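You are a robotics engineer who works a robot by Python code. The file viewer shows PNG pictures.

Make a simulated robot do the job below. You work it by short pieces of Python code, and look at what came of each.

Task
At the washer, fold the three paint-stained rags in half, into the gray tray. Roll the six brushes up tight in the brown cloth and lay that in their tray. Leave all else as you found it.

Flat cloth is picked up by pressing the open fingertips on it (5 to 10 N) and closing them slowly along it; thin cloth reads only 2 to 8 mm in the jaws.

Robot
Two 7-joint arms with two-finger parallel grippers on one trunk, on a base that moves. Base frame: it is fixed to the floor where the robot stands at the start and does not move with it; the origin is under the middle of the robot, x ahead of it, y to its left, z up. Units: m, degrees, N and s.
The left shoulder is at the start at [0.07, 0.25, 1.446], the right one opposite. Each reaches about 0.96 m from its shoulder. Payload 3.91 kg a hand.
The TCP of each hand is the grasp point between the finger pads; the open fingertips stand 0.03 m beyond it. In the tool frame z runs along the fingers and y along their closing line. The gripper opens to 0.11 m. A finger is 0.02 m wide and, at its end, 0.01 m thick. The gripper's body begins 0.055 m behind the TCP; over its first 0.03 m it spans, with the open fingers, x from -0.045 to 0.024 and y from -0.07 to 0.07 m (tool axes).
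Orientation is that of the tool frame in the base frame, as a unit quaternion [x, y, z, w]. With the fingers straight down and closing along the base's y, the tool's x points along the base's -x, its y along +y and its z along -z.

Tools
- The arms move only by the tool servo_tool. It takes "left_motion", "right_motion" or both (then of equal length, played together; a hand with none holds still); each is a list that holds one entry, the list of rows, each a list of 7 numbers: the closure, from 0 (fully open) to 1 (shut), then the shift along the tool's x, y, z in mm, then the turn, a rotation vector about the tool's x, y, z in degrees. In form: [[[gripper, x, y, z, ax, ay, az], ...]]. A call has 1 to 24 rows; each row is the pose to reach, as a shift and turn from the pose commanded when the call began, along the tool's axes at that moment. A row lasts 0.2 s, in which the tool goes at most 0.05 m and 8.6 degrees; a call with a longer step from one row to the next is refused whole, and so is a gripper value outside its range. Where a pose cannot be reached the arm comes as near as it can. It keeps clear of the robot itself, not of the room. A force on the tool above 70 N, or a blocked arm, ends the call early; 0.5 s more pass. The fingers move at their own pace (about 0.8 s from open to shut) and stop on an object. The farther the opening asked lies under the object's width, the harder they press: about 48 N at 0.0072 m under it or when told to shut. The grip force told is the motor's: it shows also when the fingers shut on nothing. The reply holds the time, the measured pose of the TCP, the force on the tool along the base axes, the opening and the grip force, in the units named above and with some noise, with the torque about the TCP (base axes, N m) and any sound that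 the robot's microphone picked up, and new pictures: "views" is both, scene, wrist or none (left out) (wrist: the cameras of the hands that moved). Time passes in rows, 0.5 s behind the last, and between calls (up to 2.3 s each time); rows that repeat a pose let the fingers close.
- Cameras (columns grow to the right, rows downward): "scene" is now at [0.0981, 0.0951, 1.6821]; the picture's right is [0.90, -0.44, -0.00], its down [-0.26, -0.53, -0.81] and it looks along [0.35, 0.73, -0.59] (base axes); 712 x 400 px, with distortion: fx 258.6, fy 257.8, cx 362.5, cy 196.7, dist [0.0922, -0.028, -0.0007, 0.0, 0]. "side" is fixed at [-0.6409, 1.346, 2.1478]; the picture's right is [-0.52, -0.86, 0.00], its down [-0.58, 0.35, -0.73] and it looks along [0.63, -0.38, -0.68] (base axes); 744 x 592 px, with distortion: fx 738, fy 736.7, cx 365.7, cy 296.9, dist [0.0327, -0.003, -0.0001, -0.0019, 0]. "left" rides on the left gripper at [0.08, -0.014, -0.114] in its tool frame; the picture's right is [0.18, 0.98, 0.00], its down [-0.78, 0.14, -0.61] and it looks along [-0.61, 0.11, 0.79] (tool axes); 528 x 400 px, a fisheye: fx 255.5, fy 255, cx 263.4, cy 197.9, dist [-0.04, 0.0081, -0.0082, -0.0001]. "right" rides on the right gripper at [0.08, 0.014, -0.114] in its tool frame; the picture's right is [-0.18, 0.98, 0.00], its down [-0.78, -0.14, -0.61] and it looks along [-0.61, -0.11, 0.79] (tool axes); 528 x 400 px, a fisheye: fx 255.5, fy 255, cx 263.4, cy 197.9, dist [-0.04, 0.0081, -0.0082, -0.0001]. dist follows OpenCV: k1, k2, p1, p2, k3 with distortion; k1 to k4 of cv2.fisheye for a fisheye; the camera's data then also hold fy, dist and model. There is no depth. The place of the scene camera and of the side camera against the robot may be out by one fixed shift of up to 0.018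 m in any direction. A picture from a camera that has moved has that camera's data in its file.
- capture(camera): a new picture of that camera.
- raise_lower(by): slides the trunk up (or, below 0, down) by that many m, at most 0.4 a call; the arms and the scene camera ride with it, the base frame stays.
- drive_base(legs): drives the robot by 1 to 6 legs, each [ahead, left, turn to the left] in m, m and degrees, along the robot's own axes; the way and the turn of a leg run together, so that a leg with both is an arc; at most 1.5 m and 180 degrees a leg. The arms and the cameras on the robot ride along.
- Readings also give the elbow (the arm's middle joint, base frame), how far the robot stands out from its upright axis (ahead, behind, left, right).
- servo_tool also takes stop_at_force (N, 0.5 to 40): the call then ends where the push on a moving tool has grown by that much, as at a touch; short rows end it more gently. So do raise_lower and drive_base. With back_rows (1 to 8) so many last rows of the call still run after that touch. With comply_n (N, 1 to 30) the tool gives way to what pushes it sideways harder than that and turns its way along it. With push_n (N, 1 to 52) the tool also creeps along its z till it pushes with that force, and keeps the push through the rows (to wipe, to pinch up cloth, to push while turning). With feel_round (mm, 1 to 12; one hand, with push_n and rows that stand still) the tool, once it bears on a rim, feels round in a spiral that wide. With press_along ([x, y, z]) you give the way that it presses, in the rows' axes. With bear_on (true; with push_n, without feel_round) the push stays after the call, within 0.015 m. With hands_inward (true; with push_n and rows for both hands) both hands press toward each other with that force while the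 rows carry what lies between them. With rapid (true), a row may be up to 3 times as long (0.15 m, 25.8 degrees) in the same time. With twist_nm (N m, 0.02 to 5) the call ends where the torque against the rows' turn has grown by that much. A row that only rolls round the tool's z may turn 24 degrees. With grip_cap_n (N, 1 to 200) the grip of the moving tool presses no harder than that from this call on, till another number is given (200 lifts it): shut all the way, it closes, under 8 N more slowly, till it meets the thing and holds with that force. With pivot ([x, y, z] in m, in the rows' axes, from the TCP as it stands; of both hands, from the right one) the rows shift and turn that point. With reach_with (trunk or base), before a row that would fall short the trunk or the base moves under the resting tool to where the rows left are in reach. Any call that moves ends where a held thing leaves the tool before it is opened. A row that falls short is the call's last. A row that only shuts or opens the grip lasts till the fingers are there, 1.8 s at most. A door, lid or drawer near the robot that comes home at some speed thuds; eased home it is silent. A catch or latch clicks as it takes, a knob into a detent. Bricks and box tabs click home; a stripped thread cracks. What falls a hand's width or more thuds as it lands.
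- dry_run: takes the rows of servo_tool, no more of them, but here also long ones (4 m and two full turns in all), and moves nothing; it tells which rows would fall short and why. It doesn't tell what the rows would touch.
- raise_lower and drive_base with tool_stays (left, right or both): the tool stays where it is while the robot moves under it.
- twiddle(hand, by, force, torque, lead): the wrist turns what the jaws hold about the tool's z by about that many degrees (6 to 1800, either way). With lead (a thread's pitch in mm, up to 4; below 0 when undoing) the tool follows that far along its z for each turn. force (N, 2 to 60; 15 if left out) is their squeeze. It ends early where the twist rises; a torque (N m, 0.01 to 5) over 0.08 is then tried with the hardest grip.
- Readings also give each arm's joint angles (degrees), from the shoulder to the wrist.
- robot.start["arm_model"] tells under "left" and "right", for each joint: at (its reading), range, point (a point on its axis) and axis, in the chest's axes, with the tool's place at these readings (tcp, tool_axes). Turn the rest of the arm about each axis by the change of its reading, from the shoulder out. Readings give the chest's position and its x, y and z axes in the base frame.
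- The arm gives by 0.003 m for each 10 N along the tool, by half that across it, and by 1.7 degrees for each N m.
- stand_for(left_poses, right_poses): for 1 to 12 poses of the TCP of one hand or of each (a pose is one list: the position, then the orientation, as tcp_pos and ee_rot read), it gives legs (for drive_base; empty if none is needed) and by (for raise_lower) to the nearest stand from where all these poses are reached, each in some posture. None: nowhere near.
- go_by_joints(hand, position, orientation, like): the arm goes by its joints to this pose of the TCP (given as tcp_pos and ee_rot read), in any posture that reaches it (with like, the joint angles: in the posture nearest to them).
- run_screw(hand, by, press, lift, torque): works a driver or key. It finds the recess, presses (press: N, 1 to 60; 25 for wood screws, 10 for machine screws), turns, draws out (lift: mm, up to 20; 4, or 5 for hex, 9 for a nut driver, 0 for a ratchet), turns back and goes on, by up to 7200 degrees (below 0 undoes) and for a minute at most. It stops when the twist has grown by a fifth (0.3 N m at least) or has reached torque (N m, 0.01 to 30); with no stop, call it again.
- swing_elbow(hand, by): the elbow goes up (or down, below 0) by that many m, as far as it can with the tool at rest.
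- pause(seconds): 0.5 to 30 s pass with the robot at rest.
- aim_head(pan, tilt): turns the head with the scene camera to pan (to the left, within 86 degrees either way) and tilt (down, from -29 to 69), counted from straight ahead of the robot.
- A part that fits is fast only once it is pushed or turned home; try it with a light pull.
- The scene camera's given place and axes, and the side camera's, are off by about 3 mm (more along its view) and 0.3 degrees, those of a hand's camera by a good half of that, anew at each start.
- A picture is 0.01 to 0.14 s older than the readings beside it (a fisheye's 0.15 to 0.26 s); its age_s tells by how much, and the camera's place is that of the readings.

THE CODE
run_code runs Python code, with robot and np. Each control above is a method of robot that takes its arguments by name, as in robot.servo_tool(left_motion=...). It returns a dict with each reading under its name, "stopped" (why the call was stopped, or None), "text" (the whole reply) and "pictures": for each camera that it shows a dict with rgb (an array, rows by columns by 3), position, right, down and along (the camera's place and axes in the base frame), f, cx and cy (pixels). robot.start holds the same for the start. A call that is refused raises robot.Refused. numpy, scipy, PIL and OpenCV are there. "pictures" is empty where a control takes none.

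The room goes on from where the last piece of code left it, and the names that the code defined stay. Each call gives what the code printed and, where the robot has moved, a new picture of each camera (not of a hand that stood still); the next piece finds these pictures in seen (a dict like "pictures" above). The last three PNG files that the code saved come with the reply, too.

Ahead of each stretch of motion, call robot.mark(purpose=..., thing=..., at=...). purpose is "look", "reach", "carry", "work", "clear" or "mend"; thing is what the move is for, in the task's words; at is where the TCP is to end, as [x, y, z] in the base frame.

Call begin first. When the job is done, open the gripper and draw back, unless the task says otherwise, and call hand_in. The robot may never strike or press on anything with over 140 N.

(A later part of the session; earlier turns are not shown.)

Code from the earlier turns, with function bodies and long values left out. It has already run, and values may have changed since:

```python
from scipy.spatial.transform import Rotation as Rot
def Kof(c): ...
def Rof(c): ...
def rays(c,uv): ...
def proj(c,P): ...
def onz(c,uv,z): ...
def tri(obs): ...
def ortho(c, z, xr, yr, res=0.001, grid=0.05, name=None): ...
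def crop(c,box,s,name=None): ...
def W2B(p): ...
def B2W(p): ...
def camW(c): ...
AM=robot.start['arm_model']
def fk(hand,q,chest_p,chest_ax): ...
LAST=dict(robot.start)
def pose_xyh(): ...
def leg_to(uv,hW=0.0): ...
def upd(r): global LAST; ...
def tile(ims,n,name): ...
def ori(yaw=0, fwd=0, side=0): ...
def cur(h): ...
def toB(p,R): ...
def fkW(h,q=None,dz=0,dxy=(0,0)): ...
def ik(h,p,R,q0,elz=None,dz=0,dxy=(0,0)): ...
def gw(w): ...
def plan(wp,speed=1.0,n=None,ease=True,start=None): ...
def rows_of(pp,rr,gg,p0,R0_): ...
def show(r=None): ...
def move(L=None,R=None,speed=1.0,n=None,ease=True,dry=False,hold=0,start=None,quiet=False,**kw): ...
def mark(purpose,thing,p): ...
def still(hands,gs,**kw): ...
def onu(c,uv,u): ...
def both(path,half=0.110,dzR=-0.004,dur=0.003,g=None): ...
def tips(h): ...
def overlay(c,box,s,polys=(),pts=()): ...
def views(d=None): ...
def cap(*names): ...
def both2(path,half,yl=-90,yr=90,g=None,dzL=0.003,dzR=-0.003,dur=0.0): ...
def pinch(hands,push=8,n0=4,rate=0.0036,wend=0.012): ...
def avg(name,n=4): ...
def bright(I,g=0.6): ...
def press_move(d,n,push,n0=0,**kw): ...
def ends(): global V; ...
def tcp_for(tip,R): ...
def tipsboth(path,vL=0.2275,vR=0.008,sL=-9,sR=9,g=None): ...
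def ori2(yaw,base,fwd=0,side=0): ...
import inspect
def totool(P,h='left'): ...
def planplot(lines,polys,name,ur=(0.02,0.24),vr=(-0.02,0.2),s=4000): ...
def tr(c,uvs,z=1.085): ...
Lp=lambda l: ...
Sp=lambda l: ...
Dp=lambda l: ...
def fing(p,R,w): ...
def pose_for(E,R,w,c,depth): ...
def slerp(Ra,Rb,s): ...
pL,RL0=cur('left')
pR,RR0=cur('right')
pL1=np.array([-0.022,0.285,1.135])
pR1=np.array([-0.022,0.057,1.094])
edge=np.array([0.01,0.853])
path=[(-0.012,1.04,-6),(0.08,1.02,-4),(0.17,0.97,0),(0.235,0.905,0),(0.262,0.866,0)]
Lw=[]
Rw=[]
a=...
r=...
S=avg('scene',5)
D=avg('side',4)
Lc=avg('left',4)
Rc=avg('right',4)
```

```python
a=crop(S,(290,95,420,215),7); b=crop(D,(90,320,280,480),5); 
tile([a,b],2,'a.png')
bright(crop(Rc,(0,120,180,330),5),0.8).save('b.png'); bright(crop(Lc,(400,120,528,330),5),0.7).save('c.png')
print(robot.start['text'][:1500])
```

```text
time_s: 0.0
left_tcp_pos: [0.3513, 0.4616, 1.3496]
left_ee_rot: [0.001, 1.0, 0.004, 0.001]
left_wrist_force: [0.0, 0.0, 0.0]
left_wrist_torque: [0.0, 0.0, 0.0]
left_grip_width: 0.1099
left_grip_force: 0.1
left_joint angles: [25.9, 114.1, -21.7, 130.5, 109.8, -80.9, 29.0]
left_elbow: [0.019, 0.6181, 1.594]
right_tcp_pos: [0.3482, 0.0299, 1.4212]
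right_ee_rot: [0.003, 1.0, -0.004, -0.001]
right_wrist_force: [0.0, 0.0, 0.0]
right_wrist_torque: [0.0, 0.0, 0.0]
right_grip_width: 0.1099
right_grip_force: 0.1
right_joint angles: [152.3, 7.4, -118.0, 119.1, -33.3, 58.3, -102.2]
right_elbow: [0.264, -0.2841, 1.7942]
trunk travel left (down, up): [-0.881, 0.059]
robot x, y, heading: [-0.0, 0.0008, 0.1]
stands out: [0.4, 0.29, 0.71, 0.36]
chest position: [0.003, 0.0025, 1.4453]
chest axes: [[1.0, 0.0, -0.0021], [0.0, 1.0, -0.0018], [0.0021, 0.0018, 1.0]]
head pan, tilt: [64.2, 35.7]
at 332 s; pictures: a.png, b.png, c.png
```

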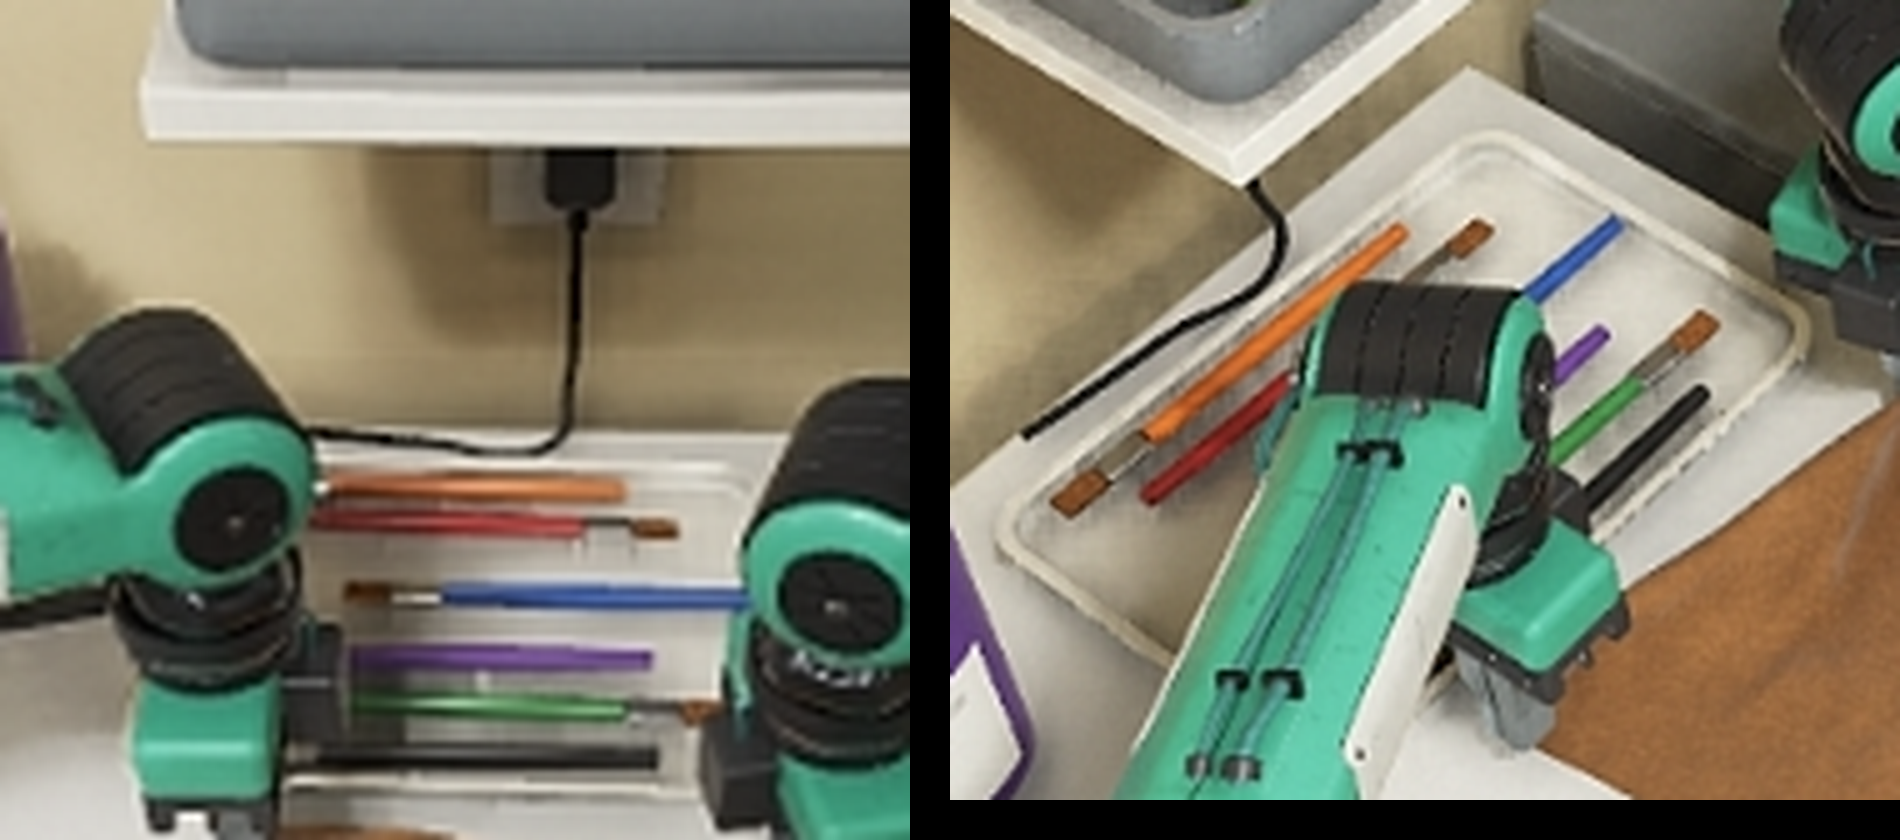

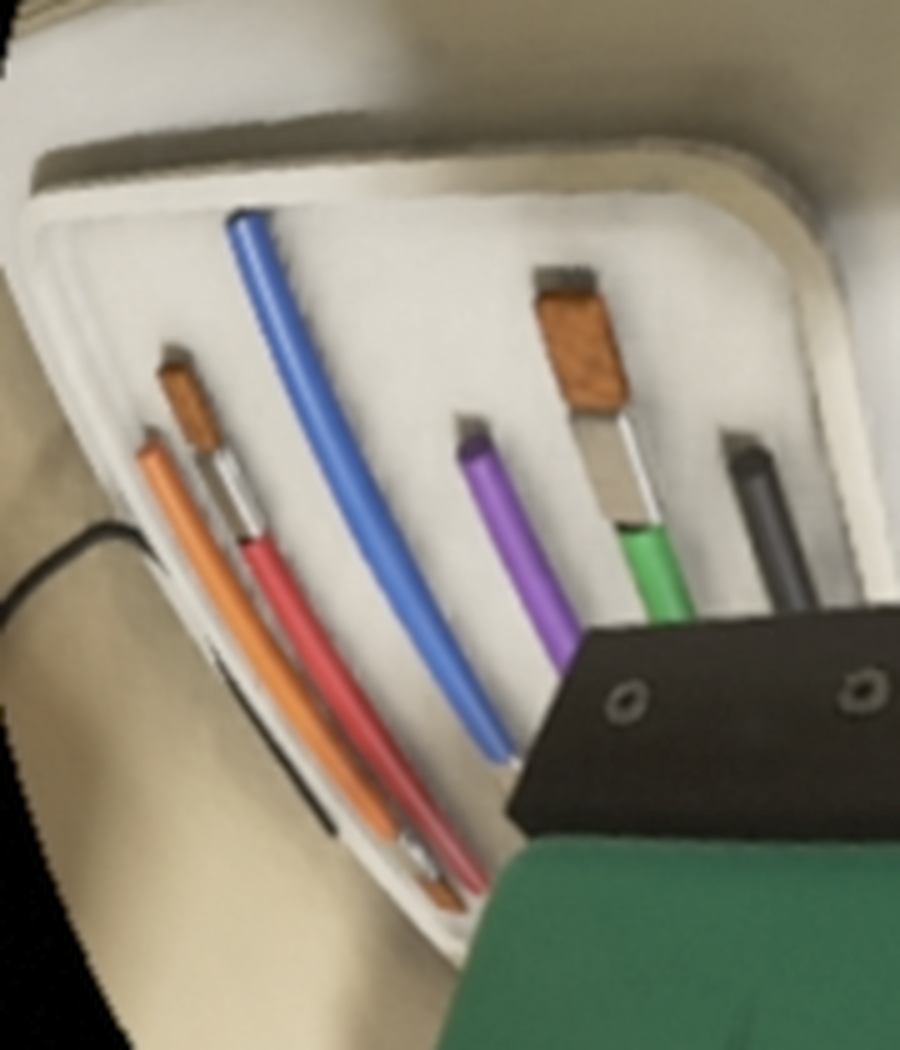

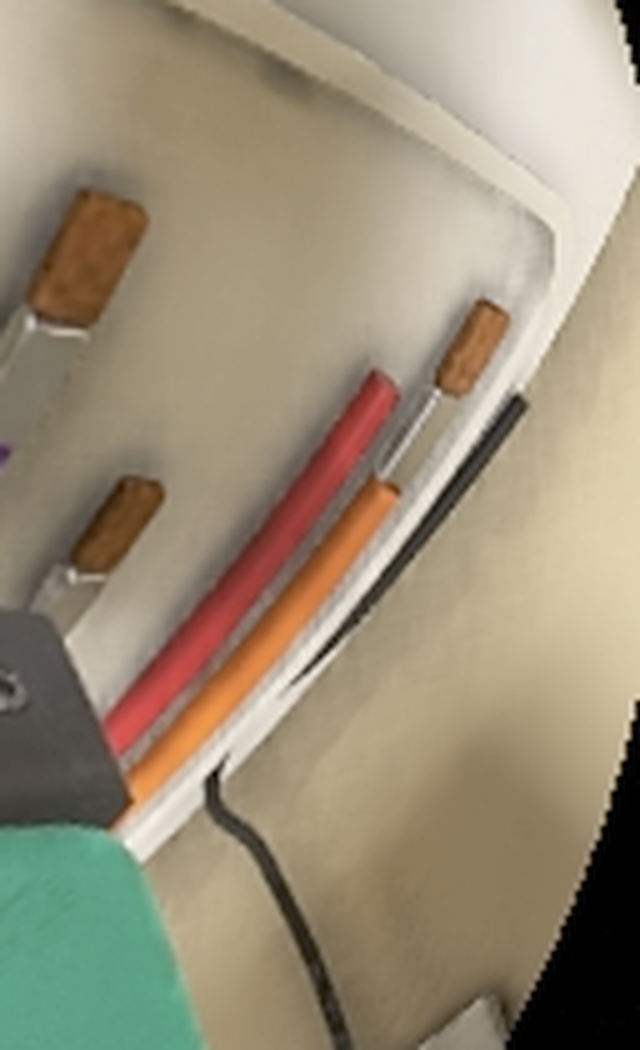

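```python
Sq=lambda x,y:(290+x/7,95+y/7); Dq=lambda x,y:(90+(x-950)/5,320+y/5); Rq=lambda x,y:(x/5,120+y/5); Lq=lambda x,y:(400+x/5,120+y/5)
for nm,o in [('cable end',[(D,Dq(1025,435)),(Rc,Rq(332,832)),(Lc,Lq(520,398))]),
 ('cable bend',[(S,Sq(548,447)),(D,Dq(1268,280)),(Rc,Rq(125,530)),(Lc,Lq(215,775))]),
 ('plate corner',[(S,Sq(493,222)),(Lc,Lq(490,997))]),
 ('orange tail',[(S,Sq(626,490)),(D,Dq(1403,230)),(Rc,Rq(150,447))]),
 ('orange head',[(D,Dq(1058,508)),(Lc,Lq(494,305))]),
 ('red head',[(S,Sq(678,529)),(D,Dq(1488,226)),(Rc,Rq(173,365))]),
 ('red tail',[(D,Dq(1146,499)),(Lc,Lq(385,378))]),
 ('blue tail',[(D,Dq(1620,221)),(Rc,Rq(245,214))]),
 ('blue head',[(S,Sq(345,592)),(Lc,Lq(143,483))]),
 ('purple tail',[(S,Sq(653,660)),(D,Dq(1606,332)),(Rc,Rq(474,447))]),
 ('green head',[(D,Dq(1712,317)),(Rc,Rq(567,290))]),
 ('black tail',[(S,Sq(658,757)),(D,Dq(1705,390)),(Rc,Rq(748,457))]),
 ('shelf corner low',[(S,Sq(148,137)),(D,Dq(1236,190))]),
 ]:
    P,e=tri(o); print(nm,P,e)
for nm,uv in [('plug bottom',Sq(580,208)),('plug top',Sq(580,150)),('cable mid',Sq(573,330))]:
    print(nm,[np.ravel(onu(S,uv,u)).round(3) for u in (0.53,0.55,0.57)])
for uv in [Lq(345,1045),Lq(290,920),Lq(255,850)]:
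    d=rays(Lc,uv)[0]; t=(0.137-Lc['position'][1])/d[1]; print((Lc['position']+t*d).round(3))
```

```text
cable end [0.5553 0.2935 0.8521] [0.002, 0.0036, 0.0039]
cable bend [0.5466 0.1551 0.8483] [0.0017, 0.0107, 0.0048, 0.0065]
plate corner [0.586  0.1848 0.962 ] [0.0038, 0.0038]
orange tail [0.5012 0.1144 0.8555] [0.0009, 0.0019, 0.0027]
orange head [0.503  0.316  0.8635] [0.0012, 0.0012]
red head [0.4711 0.0898 0.8555] [0.0013, 0.0014, 0.0026]
red tail [0.4758 0.2916 0.8637] [0.0012, 0.0012]
blue tail [0.4202 0.0543 0.8568] [0.0028, 0.0028]
blue head [0.4268 0.254  0.858 ] [0.001, 0.001]
purple tail [0.3811 0.1065 0.8562] [0.0006, 0.0017, 0.0019]
green head [0.3467 0.0724 0.8563] [0.0023, 0.0023]
black tail [0.3217 0.1065 0.8558] [0.0014, 0.0021, 0.0022]
shelf corner low [0.3361 0.2928 1.152 ] [0.0006, 0.0006]
plug bottom [array([0.53 , 0.142, 1.002]), array([0.55 , 0.141, 0.99 ]), array([0.57 , 0.14 , 0.977])]
plug top [array([0.53 , 0.143, 1.032]), array([0.55 , 0.142, 1.02 ]), array([0.57 , 0.141, 1.008])]
cable mid [array([0.53 , 0.143, 0.935]), array([0.55 , 0.142, 0.92 ]), array([0.57 , 0.141, 0.905])]
[0.582 0.137 0.946]
[0.577 0.137 0.899]
[0.574 0.137 0.872]
at 332 s; pictures: none, as the robot has not moved
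```

```python
print(pose_xyh()); print(AM['right']['range'])
def qof(h): return np.array(LAST[h+'_joint angles'] if h+'_joint angles' in LAST else LAST[h+'_joint_angles'],float)
qR=qof('right'); qL=qof('left'); print(qR,qL)
P,T=fkW('right',qR); print(np.array(P).round(3))
bc=np.array([-0.359,0.166,0])
def ik_turn(h,p,R,q0,th,dz,elz=None,du=0):
    Q=Rot.from_euler('z',-th,degrees=True)
    p2=Q.apply(np.array(p)-bc-[du,0,0])+bc
    q,err,el=ik(h,p2,Q*R,q0,elz,dz)
    P,T=fkW(h,q,dz); P=Q.inv().apply(np.array(P)-bc)+bc+[du,0,0]
    return q,err,P
def shelf_clear(P):
    el,wr=P[3],P[5]; m=9
    for s in np.linspace(0,1,40):
        c=wr+(el-wr)*s
        d=np.array([max(0.333-c[0],0),max(c[1]-0.293,0),max(1.152-c[2],0)])
        m=min(m,np.linalg.norm(d))
    return round(m,3)
for th,dz in [(0,0),(12,0),(15,-0.08),(20,0),(20,-0.08),(15,-0.15)]:
    for fw,sd in [(14,20),(14,30)]:
        R=ori(90,fw,sd); p=tcp_for((0.502,0.225,0.875),R)
        out=[]
        for elz in (None,1.10):
            q,err,P=ik_turn('right',p,R,qR,th,dz,elz); out.append((list(q),err,P[3].round(2),shelf_clear(P)))
        print(th,dz,fw,sd,out)
```

```text
(array([-0.3586,  0.1657]), 0.0)
[[-66.0, 170.0], [-23.0, 147.0], [-147.0, 147.0], [2.0, 144.0], [-164.0, 164.0], [-115.0, 115.0], [-172.0, 172.0]]
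[  96.    22.2 -125.8   93.1   94.3  -56.6  -34.2] [ 72.8  28.5 -89.9  87.   75.  -81.3 -30.3]
[[-0.285 -0.012  1.257]
 [-0.285 -0.088  1.257]
 [-0.175 -0.133  1.268]
 [ 0.091 -0.223  1.283]
 [ 0.147 -0.139  1.219]
 [ 0.225  0.055  1.08 ]
 [ 0.225  0.055  1.025]
 [ 0.226  0.055  0.89 ]]
0 0 14 20 [([np.float64(77.0), np.float64(-15.0), np.float64(-107.0), np.float64(6.0), np.float64(118.0), np.float64(-53.0), np.float64(-78.0)], 0.0132, array([0.08, 0.03, 1.16]), np.float64(0.048)), ([np.float64(77.0), np.float64(-15.0), np.float64(-105.0), np.float64(6.0), np.float64(116.0), np.float64(-53.0), np.float64(-78.0)], 0.0132, array([0.08, 0.04, 1.17]), np.float64(0.047))]
0 0 14 30 [([np.float64(75.0), np.float64(-12.0), np.float64(-95.0), np.float64(6.0), np.float64(119.0), np.float64(-52.0), np.float64(-87.0)], 0.0121, array([0.09, 0.02, 1.15]), np.float64(0.063)), ([np.float64(75.0), np.float64(-12.0), np.float64(-93.0), np.float64(6.0), np.float64(117.0), np.float64(-52.0), np.float64(-87.0)], 0.0121, array([0.09, 0.02, 1.15]), np.float64(0.062))]
12 0 14 20 [([np.float64(81.0), np.float64(12.0), np.float64(-107.0), np.float64(38.0), np.float64(110.0), np.float64(-49.0), np.float64(-60.0)], 0.0, array([ 0.16, -0.05,  1.19]), np.float64(0.03)), ([np.float64(66.0), np.float64(10.0), np.float64(-56.0), np.float64(38.0), np.float64(62.0), np.float64(-65.0), np.float64(-62.0)], 0.0, array([ 0.14, -0.04,  1.1 ]), np.float64(0.064))]
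12 0 14 30 [([np.float64(78.0), np.float64(16.0), np.float64(-99.0), np.float64(39.0), np.float64(115.0), np.float64(-46.0), np.float64(-70.0)], 0.0, array([ 0.16, -0.08,  1.17]), np.float64(0.04)), ([np.float64(66.0), np.float64(14.0), np.float64(-60.0), np.float64(39.0), np.float64(78.0), np.float64(-59.0), np.float64(-68.0)], 0.0, array([ 0.14, -0.07,  1.11]), np.float64(0.07))]
15 -0.08 14 20 [([np.float64(90.0), np.float64(21.0), np.float64(-109.0), np.float64(51.0), np.float64(109.0), np.float64(-52.0), np.float64(-52.0)], 0.0, array([ 0.18, -0.08,  1.17]), np.float64(0.033)), ([np.float64(78.0), np.float64(22.0), np.float64(-81.0), np.float64(51.0), np.float64(84.0), np.float64(-63.0), np.float64(-51.0)], 0.0, array([ 0.17, -0.09,  1.1 ]), np.float64(0.068))]
15 -0.08 14 30 [([np.float64(86.0), np.float64(25.0), np.float64(-102.0), np.float64(52.0), np.float64(114.0), np.float64(-48.0), np.float64(-61.0)], 0.0, array([ 0.17, -0.11,  1.15]), np.float64(0.051)), ([np.float64(78.0), np.float64(25.0), np.float64(-84.0), np.float64(52.0), np.float64(97.0), np.float64(-55.0), np.float64(-58.0)], 0.0, array([ 0.17, -0.11,  1.1 ]), np.float64(0.075))]
20 0 14 20 [([np.float64(84.0), np.float64(27.0), np.float64(-111.0), np.float64(53.0), np.float64(107.0), np.float64(-44.0), np.float64(-52.0)], 0.0, array([ 0.19, -0.08,  1.21]), np.float64(0.014)), ([np.float64(64.0), np.float64(26.0), np.float64(-62.0), np.float64(53.0), np.float64(69.0), np.float64(-64.0), np.float64(-52.0)], 0.0, array([ 0.17, -0.08,  1.1 ]), np.float64(0.062))]
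20 0 14 30 [([np.float64(79.0), np.float64(31.0), np.float64(-103.0), np.float64(53.0), np.float64(113.0), np.float64(-41.0), np.float64(-63.0)], 0.0, array([ 0.19, -0.11,  1.18]), np.float64(0.035)), ([np.float64(63.0), np.float64(29.0), np.float64(-64.0), np.float64(53.0), np.float64(82.0), np.float64(-56.0), np.float64(-60.0)], 0.0, array([ 0.16, -0.1 ,  1.1 ]), np.float64(0.075))]
20 -0.08 14 20 [([np.float64(92.0), np.float64(30.0), np.float64(-112.0), np.float64(59.0), np.float64(108.0), np.float64(-49.0), np.float64(-48.0)], 0.0, array([ 0.19, -0.1 ,  1.18]), np.float64(0.026)), ([np.float64(77.0), np.float64(31.0), np.float64(-81.0), np.float64(59.0), np.float64(83.0), np.float64(-63.0), np.float64(-47.0)], 0.0, array([ 0.19, -0.11,  1.1 ]), np.float64(0.069))]
20 -0.08 14 30 [([np.float64(87.0), np.float64(34.0), np.float64(-105.0), np.float64(60.0), np.float64(113.0), np.float64(-45.0), np.float64(-57.0)], 0.0, array([ 0.19, -0.13,  1.15]), np.float64(0.05)), ([np.float64(77.0), np.float64(35.0), np.float64(-83.0), np.float64(60.0), np.float64(95.0), np.float64(-54.0), np.float64(-54.0)], 0.0, array([ 0.18, -0.13,  1.1 ]), np.float64(0.072))]
15 -0.15 14 20 [([np.float64(95.0), np.float64(22.0), np.float64(-108.0), np.float64(53.0), np.float64(110.0), np.float64(-56.0), np.float64(-51.0)], 0.0, array([ 0.18, -0.09,  1.13]), np.float64(0.053)), ([np.float64(89.0), np.float64(23.0), np.float64(-94.0), np.float64(53.0), np.float64(97.0), np.float64(-62.0), np.float64(-49.0)], 0.0, array([ 0.18, -0.1 ,  1.1 ]), np.float64(0.069))]
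15 -0.15 14 30 [([np.float64(92.0), np.float64(26.0), np.float64(-102.0), np.float64(55.0), np.float64(114.0), np.float64(-52.0), np.float64(-58.0)], 0.0, array([ 0.17, -0.12,  1.11]), np.float64(0.065)), ([np.float64(90.0), np.float64(27.0), np.float64(-97.0), np.float64(55.0), np.float64(110.0), np.float64(-54.0), np.float64(-57.0)], 0.0, array([ 0.17, -0.12,  1.1 ]), np.float64(0.069))]
at 332 s; pictures: none, as the robot has not moved
```

```python
np.set_printoptions(suppress=True)
def shelf_clear(P):
    m=9
    for a,b in ((P[3],P[4]),(P[4],P[5])):
        for s in np.linspace(0,1,20):
            c=a+(b-a)*s
            d=np.array([max(0.333-c[0],0),max(c[1]-0.293,0),max(1.152-c[2],0)])
            m=min(m,np.linalg.norm(d))
    return round(float(m),3)
def jug_clear(P):
    m=9
    for a,b in ((P[2],P[3]),(P[3],P[4]),(P[4],P[5])):
        for s in np.linspace(0,1,20):
            c=a+(b-a)*s
            d=np.array([max(np.hypot(c[0]-0.115,c[1]-0.46)-0.085,0),max(c[2]-1.0,0)])
            m=min(m,np.linalg.norm(d))
    return round(float(m),3)
for th,dz in [(0,-0.15),(0,-0.2),(8,-0.17)]:
    print('--',th,dz)
    for nm,tip,fw,sd in [('or',(0.502,0.22,0.853),14,22),('or',(0.502,0.22,0.88),14,22),('red',(0.473,0.185,0.88),8,22),('blue',(0.423,0.15,0.88),5,22),('pur',(0.381,0.19,0.88),5,22),('pile',(0.17,0.14,0.88),5,22)]:
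        R=ori(90,fw,sd); p=tcp_for(tip,R)
        q,err,P=ik_turn('right',p,R,qR,th,dz); print(nm,q.astype(int),err,P[3].round(2),P[5].round(2),shelf_clear(P))
    for sd in (-10,-20):
        R=ori(-90,0,sd); p=tcp_for((0.262,0.284,0.885),R)
        for elz in (None,1.2):
            q,err,P=ik_turn('left',p,R,qL,th,dz,elz); print('L',sd,q.astype(int),err,P[3].round(2),P[5].round(2),jug_clear(P))
```

```text
-- 0 -0.15
or [  86  -14 -102    6  118  -65  -77] 0.0011 [0.1  0.03 1.08] [0.45 0.14 1.05] 0.095
or [  89  -14 -101    7  118  -67  -76] 0.0004 [0.1  0.03 1.1 ] [0.45 0.14 1.08] 0.063
red [  91   -1 -101   30  117  -68  -66] 0.0 [ 0.11 -0.06  1.11] [0.44 0.11 1.08] 0.059
blue [  94   12 -103   53  116  -65  -56] 0.0 [ 0.11 -0.15  1.13] [0.4  0.07 1.08] 0.054
pur [  96   13 -105   63  113  -61  -46] 0.0 [ 0.11 -0.16  1.14] [0.37 0.1  1.09] 0.057
pile [ 107   31 -114  113   99  -49  -14] 0.0 [ 0.05 -0.28  1.2 ] [0.15 0.06 1.08] 0.197
L -10 [ 82  35 -79  94  89 -88 -32] 0.0 [0.05 0.63 1.06] [0.26 0.32 1.1 ] 0.074
L -10 [ 107   32 -114   94  109  -66  -35] 0.0 [0.05 0.61 1.2 ] [0.26 0.32 1.11] 0.136
L -20 [ 78  39 -75  95  93 -81 -35] 0.0 [0.03 0.65 1.05] [0.26 0.36 1.09] 0.061
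L -20 [ 107   36 -117   95  117  -57  -42] 0.0 [0.04 0.63 1.2 ] [0.26 0.36 1.09] 0.114
-- 0 -0.2
or [  90  -13 -101    7  118  -69  -75] 0.0002 [0.1  0.02 1.05] [0.45 0.13 1.05] 0.102
or [  92  -14 -101    7  118  -71  -75] 0.0003 [0.1  0.03 1.07] [0.45 0.14 1.07] 0.08
red [  95    0 -101   30  117  -72  -65] 0.0 [ 0.11 -0.07  1.09] [0.45 0.1  1.08] 0.066
blue [  98   12 -102   53  117  -69  -55] 0.0 [ 0.11 -0.15  1.11] [0.4  0.07 1.09] 0.058
pur [ 100   13 -104   63  115  -65  -46] 0.0 [ 0.1  -0.16  1.12] [0.36 0.1  1.09] 0.06
pile [ 111   32 -111  113  104  -52  -16] 0.0 [ 0.04 -0.28  1.17] [0.15 0.06 1.08] 0.197
L -10 [ 86  34 -77  94  92 -92 -31] 0.0 [0.06 0.62 1.04] [0.26 0.32 1.11] 0.054
L -10 [ 115   31 -120   94  118  -66  -38] 0.0 [0.04 0.6  1.2 ] [0.26 0.33 1.1 ] 0.125
L -20 [ 82  38 -73  95  96 -85 -34] 0.0 [0.04 0.64 1.02] [0.26 0.36 1.09] 0.044
L -20 [ 116   34 -123   95  126  -57  -45] 0.0 [0.03 0.62 1.2 ] [0.26 0.36 1.09] 0.113
-- 8 -0.17
or [  92   10 -104   41  113  -59  -59] 0.0 [ 0.15 -0.07  1.09] [0.45 0.14 1.05] 0.081
or [  94   11 -104   41  113  -60  -58] 0.0 [ 0.15 -0.08  1.11] [0.46 0.13 1.08] 0.061
red [  95   17 -104   49  115  -64  -56] 0.0 [ 0.15 -0.12  1.11] [0.45 0.1  1.08] 0.058
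blue [  98   26 -106   65  115  -63  -50] 0.0 [ 0.13 -0.18  1.13] [0.41 0.07 1.08] 0.054
pur [ 100   25 -108   74  113  -59  -41] 0.0 [ 0.13 -0.17  1.14] [0.36 0.11 1.08] 0.06
pile [ 111   42 -116  119   97  -50  -10] 0.0 [ 0.07 -0.29  1.19] [0.15 0.06 1.08] 0.193
L -10 [ 84  23 -79  86  90 -90 -35] 0.0 [0.03 0.61 1.05] [0.26 0.32 1.1 ] 0.062
L -10 [ 108   20 -115   86  116  -66  -41] 0.0 [0.03 0.59 1.2 ] [0.26 0.32 1.1 ] 0.126
L -20 [ 80  26 -75  87  93 -84 -39] 0.0 [0.02 0.63 1.03] [0.26 0.36 1.09] 0.045
L -20 [ 109   24 -117   87  124  -58  -48] 0.0 [0.01 0.61 1.2 ] [0.26 0.36 1.1 ] 0.12
at 332 s; pictures: none, as the robot has not moved
```

```python
pL,RL0=cur('left'); pR,RR0=cur('right')
tL=pL+RL0.apply([0,0,0.03])
RLh=ori(-90,0,-15); pLh=tcp_for(tL+[0,0,0.003],RLh)
RP=ori(90,5,28)
pR2=tcp_for((0.275,0.13,0.905),RP)
mark('clear','brown cloth',pR2)
r=still(['right'],[gw(0.012),gw(0.024),gw(0.024)])
a=dict(L=[(pL,RL0,None),(pLh,RLh,None)],R=[(pR+[0,0,0.035],RR0,None),(pR2,RP,gw(0.021))])
r=move(dry=True,**a)
if 'every row' in r['text']: r=move(**a)
S=avg('scene',4); D=avg('side',3); Rc=avg('right',3)
ortho(S,0.856,(-0.04,0.36),(-0.04,0.36),0.0005,0.05,'a.png')
ortho(Rc,0.852,(0.1,0.54),(-0.02,0.30),0.0005,0.02,'c.png')
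```

```text
L [0.2627 0.2842 0.8955] z [-0.  0. -1.] y [ 1.  0. -0.] F [ 0.2  0.1 -0.5] w 0.0017 gf 48.7 q [ 73  28 -90  87  75 -81 -30] el [0.06 0.59 1.15]
R [0.2278 0.0564 0.888 ] z [ 0.   -0.01 -1.  ] y [-0.98 -0.21  0.  ] F [ 0.4 -0.2  0.1] w 0.0244 gf 0.0 q [  96   22 -126   93   94  -56  -34] el [ 0.09 -0.22  1.28]
t 333.3 chest z 1.257 stopped None ["right joints allow a turn about the tool's z of: [210.0, -130.0]"]
7 rows: every row is in reach
L [0.262  0.2919 0.8979] z [-0.   -0.26 -0.97] y [ 1. -0. -0.] F [ 0.5 -0.2 -0.6] w 0.0017 gf 48.4 q [ 69  35 -85  89  82 -71 -38] el [0.03 0.63 1.14]
R [0.2734 0.1154 0.9316] z [ 0.08  0.47 -0.88] y [-1.   -0.   -0.09] F [0.3 0.3 0. ] w 0.0215 gf 0.1 q [  90   29 -113   90  104  -40  -39] el [ 0.07 -0.26  1.25]
t 335.2 chest z 1.2558 stopped None ["left joints allow a turn about the tool's z of: [130.0, -210.0]", "right joints allow a turn about the tool's z of: [240.0, -130.0]"]
at 335 s; pictures: scene, right, left, side, a.png, c.png
```

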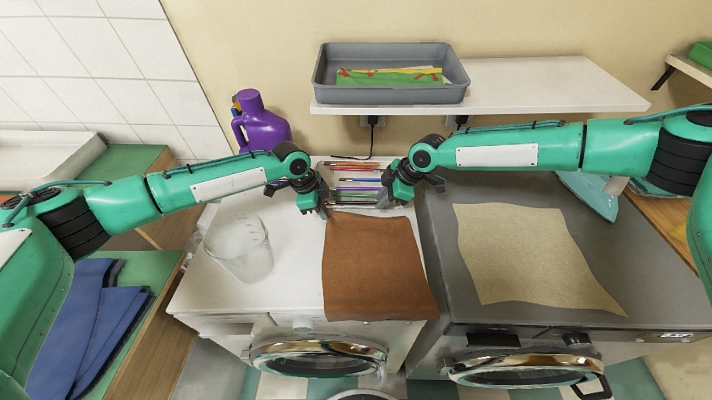

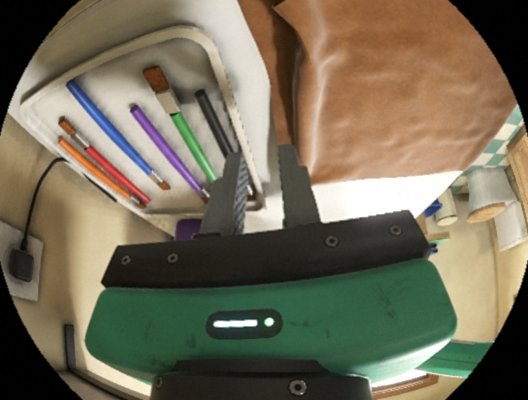

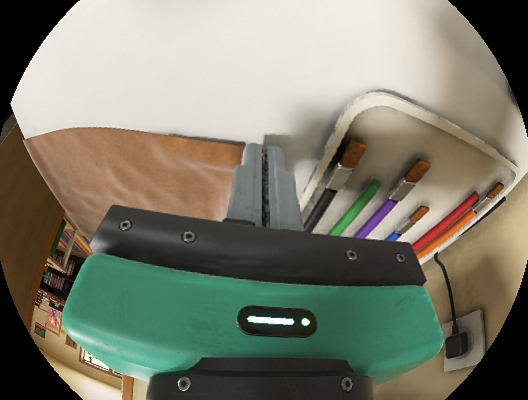

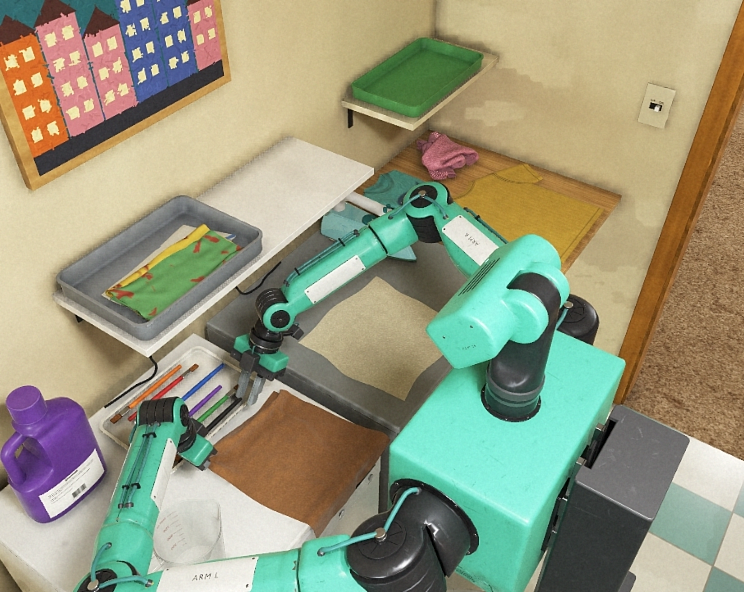

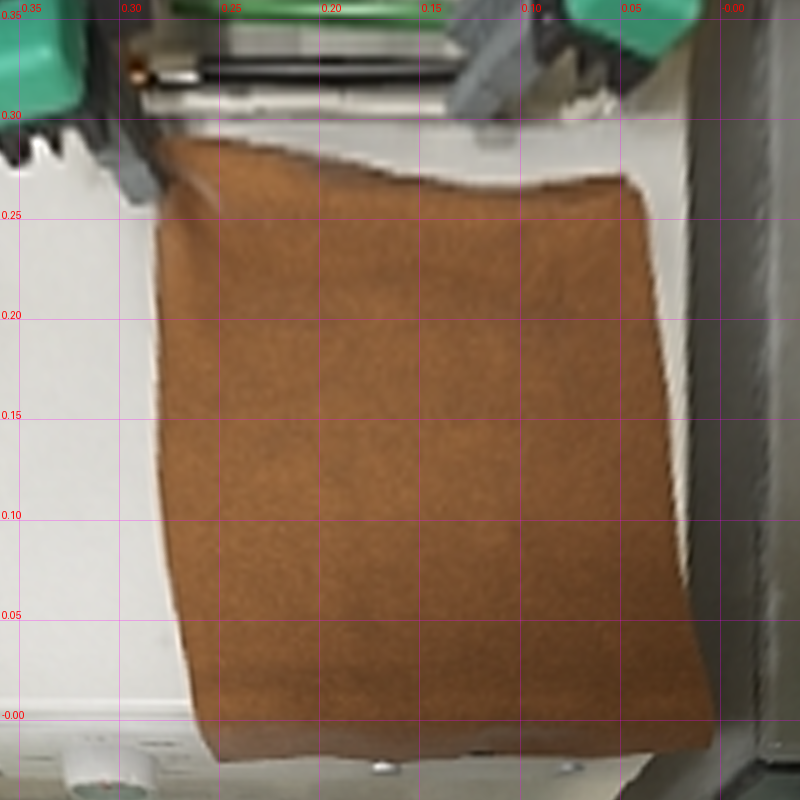

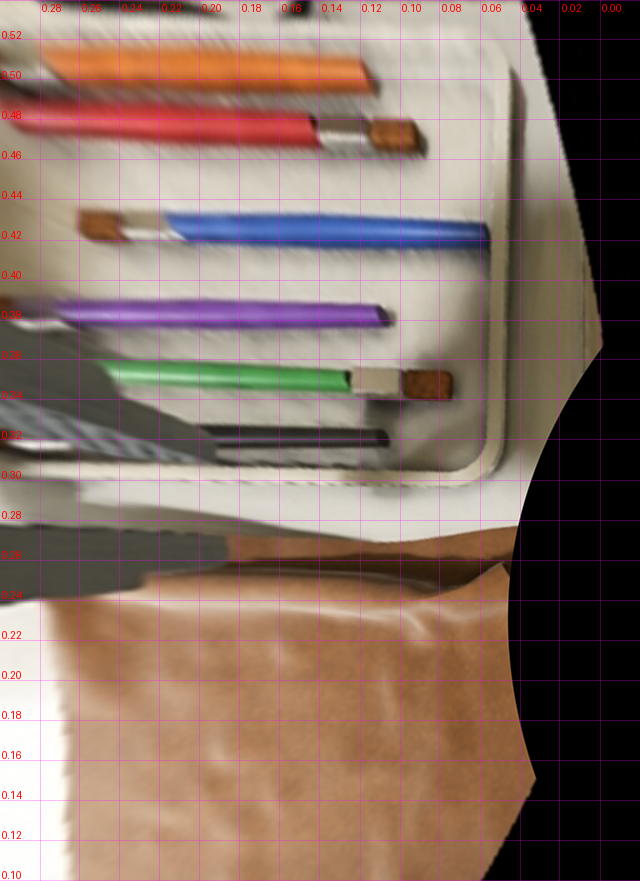

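```python
mark('reach','brushes',cur('right')[0])
r=upd(robot.swing_elbow(hand='left',by=0.11)); show(r)
r=upd(robot.raise_lower(by=-0.15,tool_stays='both')); show(r)
PL,_=fkW('left'); print('jug clear',jug_clear(PL))
if jug_clear(PL)>0.075 and not r['stopped']:
    r=upd(robot.drive_base(legs=[[0,0,8]],tool_stays='both')); show(r); print(pose_xyh())
    PL,_=fkW('left'); print('jug clear',jug_clear(PL))
```

```text
L [0.2622 0.2918 0.8974] z [-0.   -0.26 -0.97] y [ 1. -0. -0.] F [ 0.5  0.2 -0.4] w 0.0017 gf 48.4 q [  90   32 -116   89  101  -51  -38] el [0.06 0.61 1.25]
R [0.2723 0.1154 0.9317] z [ 0.08  0.47 -0.88] y [-1.   -0.   -0.09] F [ 0.6 -0.1  0.2] w 0.0215 gf 0.1 q [  90   29 -113   90  104  -40  -39] el [ 0.07 -0.26  1.25]
t 336.6 chest z 1.2572 stopped None []
L [0.2618 0.2918 0.8978] z [-0.   -0.26 -0.97] y [ 1. -0. -0.] F [ 0.5 -0.2 -0.3] w 0.0017 gf 47.9 q [ 102   35 -111   95  109  -63  -37] el [0.04 0.63 1.17]
R [0.2727 0.1154 0.9319] z [ 0.08  0.47 -0.88] y [-1.    0.   -0.09] F [ 0.3 -0.  -0.1] w 0.0215 gf 0.1 q [ 102   32 -108   95  112  -51  -36] el [ 0.06 -0.28  1.18]
t 339.2 chest z 1.1069 stopped None []
jug clear 0.108
L [0.2628 0.2902 0.8981] z [ 0.   -0.26 -0.97] y [ 1.  0. -0.] F [ 0.6 -0.2 -0.6] w 0.0017 gf 48.0 q [ 100   23 -108   87  110  -65  -41] el [0.02 0.61 1.17]
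R [0.2719 0.1138 0.9312] z [ 0.08  0.47 -0.88] y [-1.    0.01 -0.08] F [ 0.3 -0.  -0.1] w 0.0215 gf 0.0 q [ 105   44 -111  102  109  -50  -32] el [ 0.07 -0.29  1.18]
t 341.1 chest z 1.1067 stopped None []
(array([-0.3549,  0.1644]), 7.899999999999999)
jug clear 0.107
at 341 s; pictures: scene, side
```

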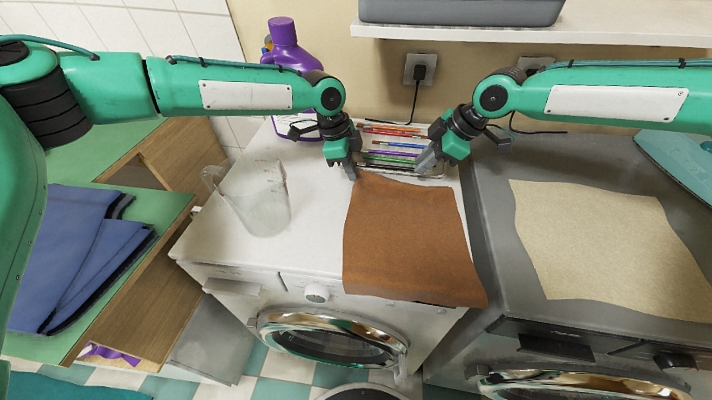

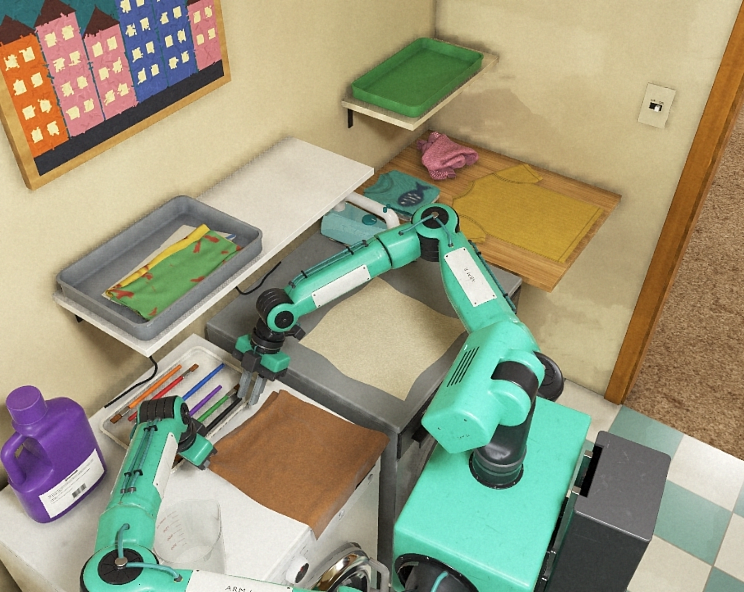

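```python
RP=ori2(-1.5,90,0,28)
tgt=tcp_for((0.4228,0.150,0.875),RP)
mark('reach','blue brush',tcp_for((0.4228,0.150,0.856),RP))
r=upd(robot.swing_elbow(hand='right',by=-0.09)); show(r)
a=dict(R=[(tcp_for((0.34,0.145,0.885),RP),RP,gw(0.024)),(tgt,RP,gw(0.024))])
r=move(dry=True,**a)
if 'every row' in r['text']: r=move(speed=0.8,**a)
PR,_=fkW('right'); print('shelf',shelf_clear(PR))
Rc=avg('right',3); S=avg('scene',3)
ortho(Rc,0.8565,(0.28,0.54),(0.02,0.32),0.0004,0.02,'c.png')
crop(S,(320,10,560,200),4,'a.png')
```

```text
L [0.2627 0.29   0.8976] z [ 0.   -0.26 -0.97] y [ 1.  0. -0.] F [ 0.8 -0.  -0.7] w 0.0017 gf 47.7 q [ 100   23 -109   87  110  -64  -41] el [0.02 0.61 1.17]
R [0.2717 0.1134 0.9308] z [ 0.07  0.47 -0.88] y [-1.    0.01 -0.08] F [ 0.1 -0.   0. ] w 0.0215 gf 0.1 q [ 86  45 -86 102  96 -64 -28] el [ 0.07 -0.3   1.09]
t 342.4 chest z 1.1115 stopped None []
6 rows: every row is in reach
L [0.2628 0.2903 0.8978] z [ 0.   -0.26 -0.97] y [ 1.  0. -0.] F [ 0.6 -0.2 -0.7] w 0.0017 gf 47.7 q [ 100   24 -108   87  110  -65  -41] el [0.02 0.61 1.17]
R [0.4234 0.1365 0.903 ] z [ 0.01  0.47 -0.88] y [-1.    0.03 -0.  ] F [0.2 0.  0. ] w 0.0244 gf 0.0 q [ 84  27 -83  62 104 -72 -50] el [ 0.13 -0.19  1.07]
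t 344.6 chest z 1.1089 stopped None ["right joints allow a turn about the tool's z of: [230.0, -120.0]"]
shelf 0.08
at 345 s; pictures: scene, right, side, c.png, a.png
```

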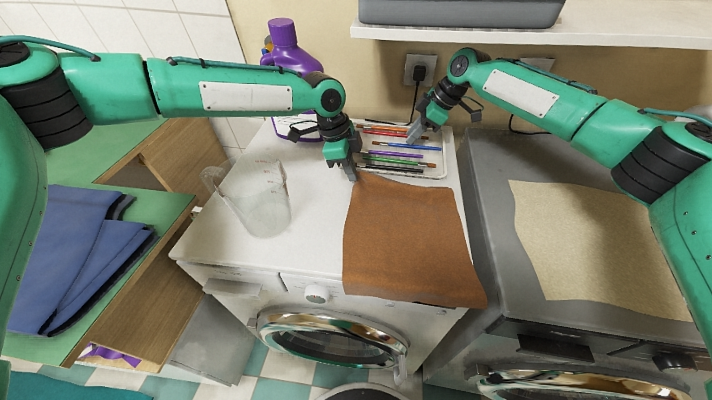

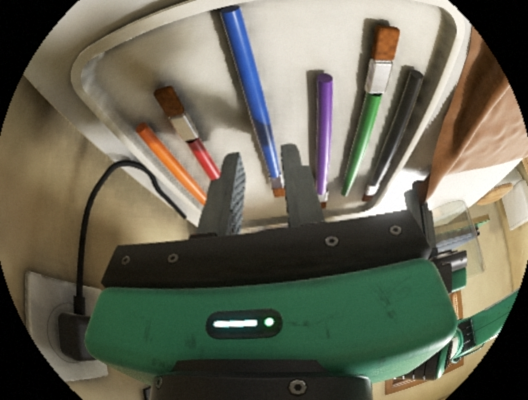

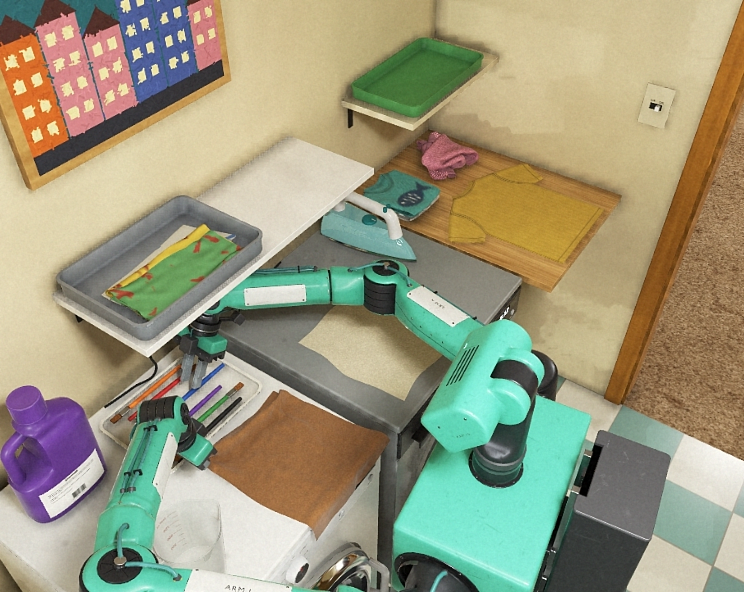

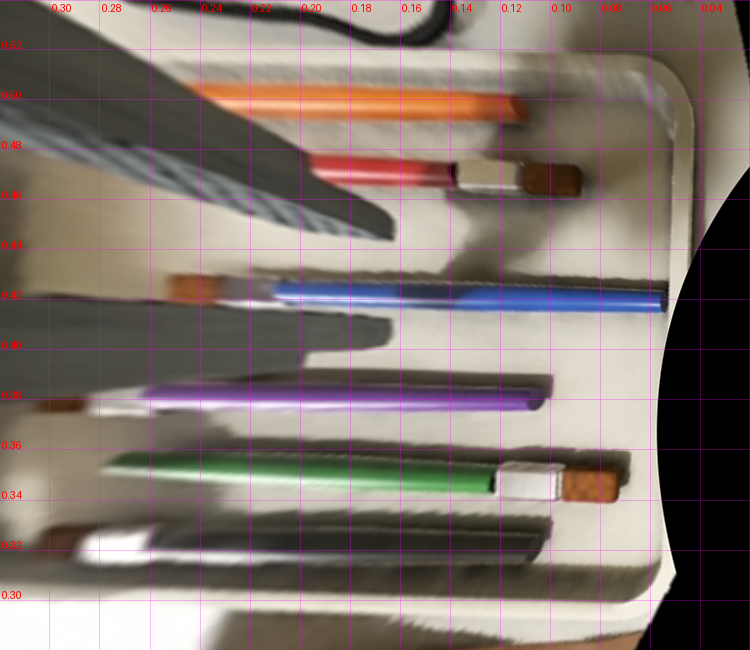

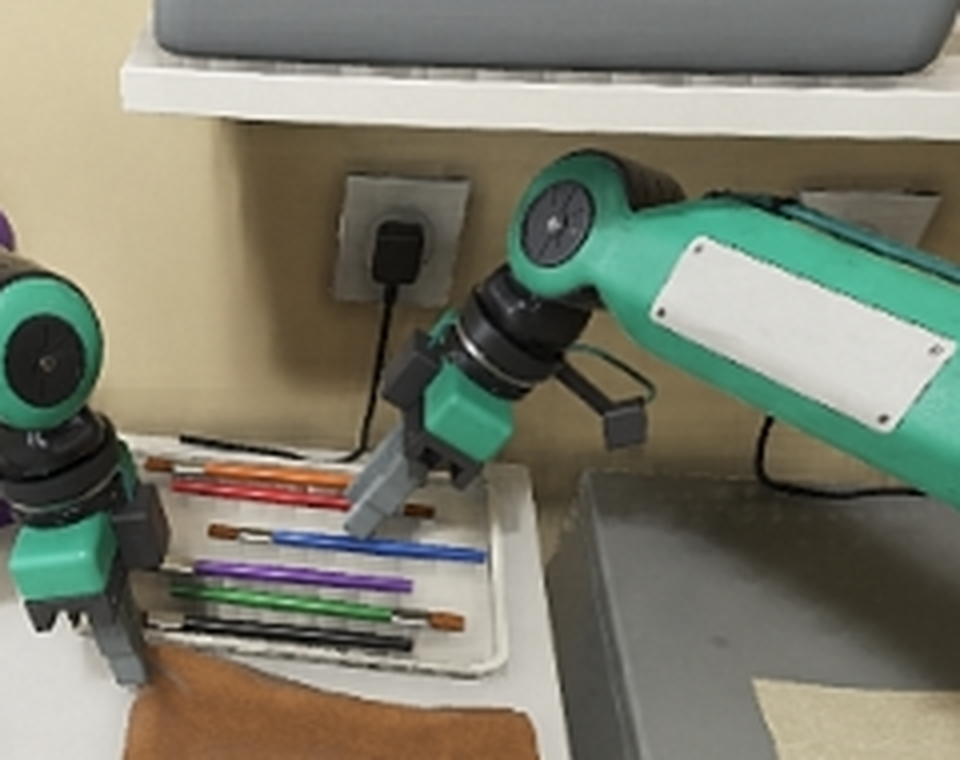

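```python
def tipof(h):
    p,R=cur(h); return p+R.apply([0,0,0.03])
def touch_close(tip,R,wclose=0.006,zlo=0.851,f=2.5):
    r=move(R=[(tcp_for((tip[0],tip[1],zlo),R),R,None)],n=5,ease=False,stop_at_force=f,quiet=True)
    print('touch tip',tipof('right').round(4),'stopped' if r['stopped'] else 'no touch')
    r=still(['right'],[gw(0.014),gw(wclose),gw(wclose),gw(wclose)])
    return r
r=touch_close((0.422,0.150),RP)
Rc=avg('right',2); crop(Rc,(180,0,360,260),3,'a.png')
```

```text
L [0.2627 0.2903 0.8977] z [ 0.   -0.26 -0.97] y [ 1.  0. -0.] F [ 0.6 -0.1 -0.6] w 0.0017 gf 48.5 q [ 100   23 -109   87  110  -64  -41] el [0.02 0.61 1.17]
R [0.4222 0.1362 0.8805] z [ 0.01  0.47 -0.88] y [-1.    0.03  0.  ] F [ 0.1 -0.   0.9] w 0.0244 gf 0.4 q [ 82  27 -84  62 104 -70 -50] el [ 0.13 -0.19  1.06]
t 346.4 chest z 1.1113 stopped stopped in row 5 (right hand): the force on the tool changed by as much as was asked; the commanded pose now lies on the row's line, as far along as the tool got ["right joints allow a turn about the tool's z of: [230.0, -120.0]", "stopped in row 5 (right hand): the force on the tool changed by as much as was asked; the commanded pose now lies on the row's line, as far along as the tool got"]
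touch tip [0.4226 0.1502 0.854 ] stopped
L [0.2628 0.2903 0.8978] z [ 0.   -0.26 -0.97] y [ 1.  0. -0.] F [ 0.6  0.1 -0.7] w 0.0017 gf 48.1 q [ 100   23 -109   87  110  -64  -41] el [0.02 0.61 1.17]
R [0.4219 0.1365 0.8805] z [ 0.02  0.47 -0.88] y [-1.    0.03 -0.  ] F [0.4 0.  0.5] w 0.011 gf 28.3 q [ 82  27 -84  62 104 -69 -50] el [ 0.13 -0.19  1.06]
t 347.8 chest z 1.1113 stopped None ["right joints allow a turn about the tool's z of: [230.0, -120.0]"]
at 348 s; pictures: scene, right, side, a.png
```

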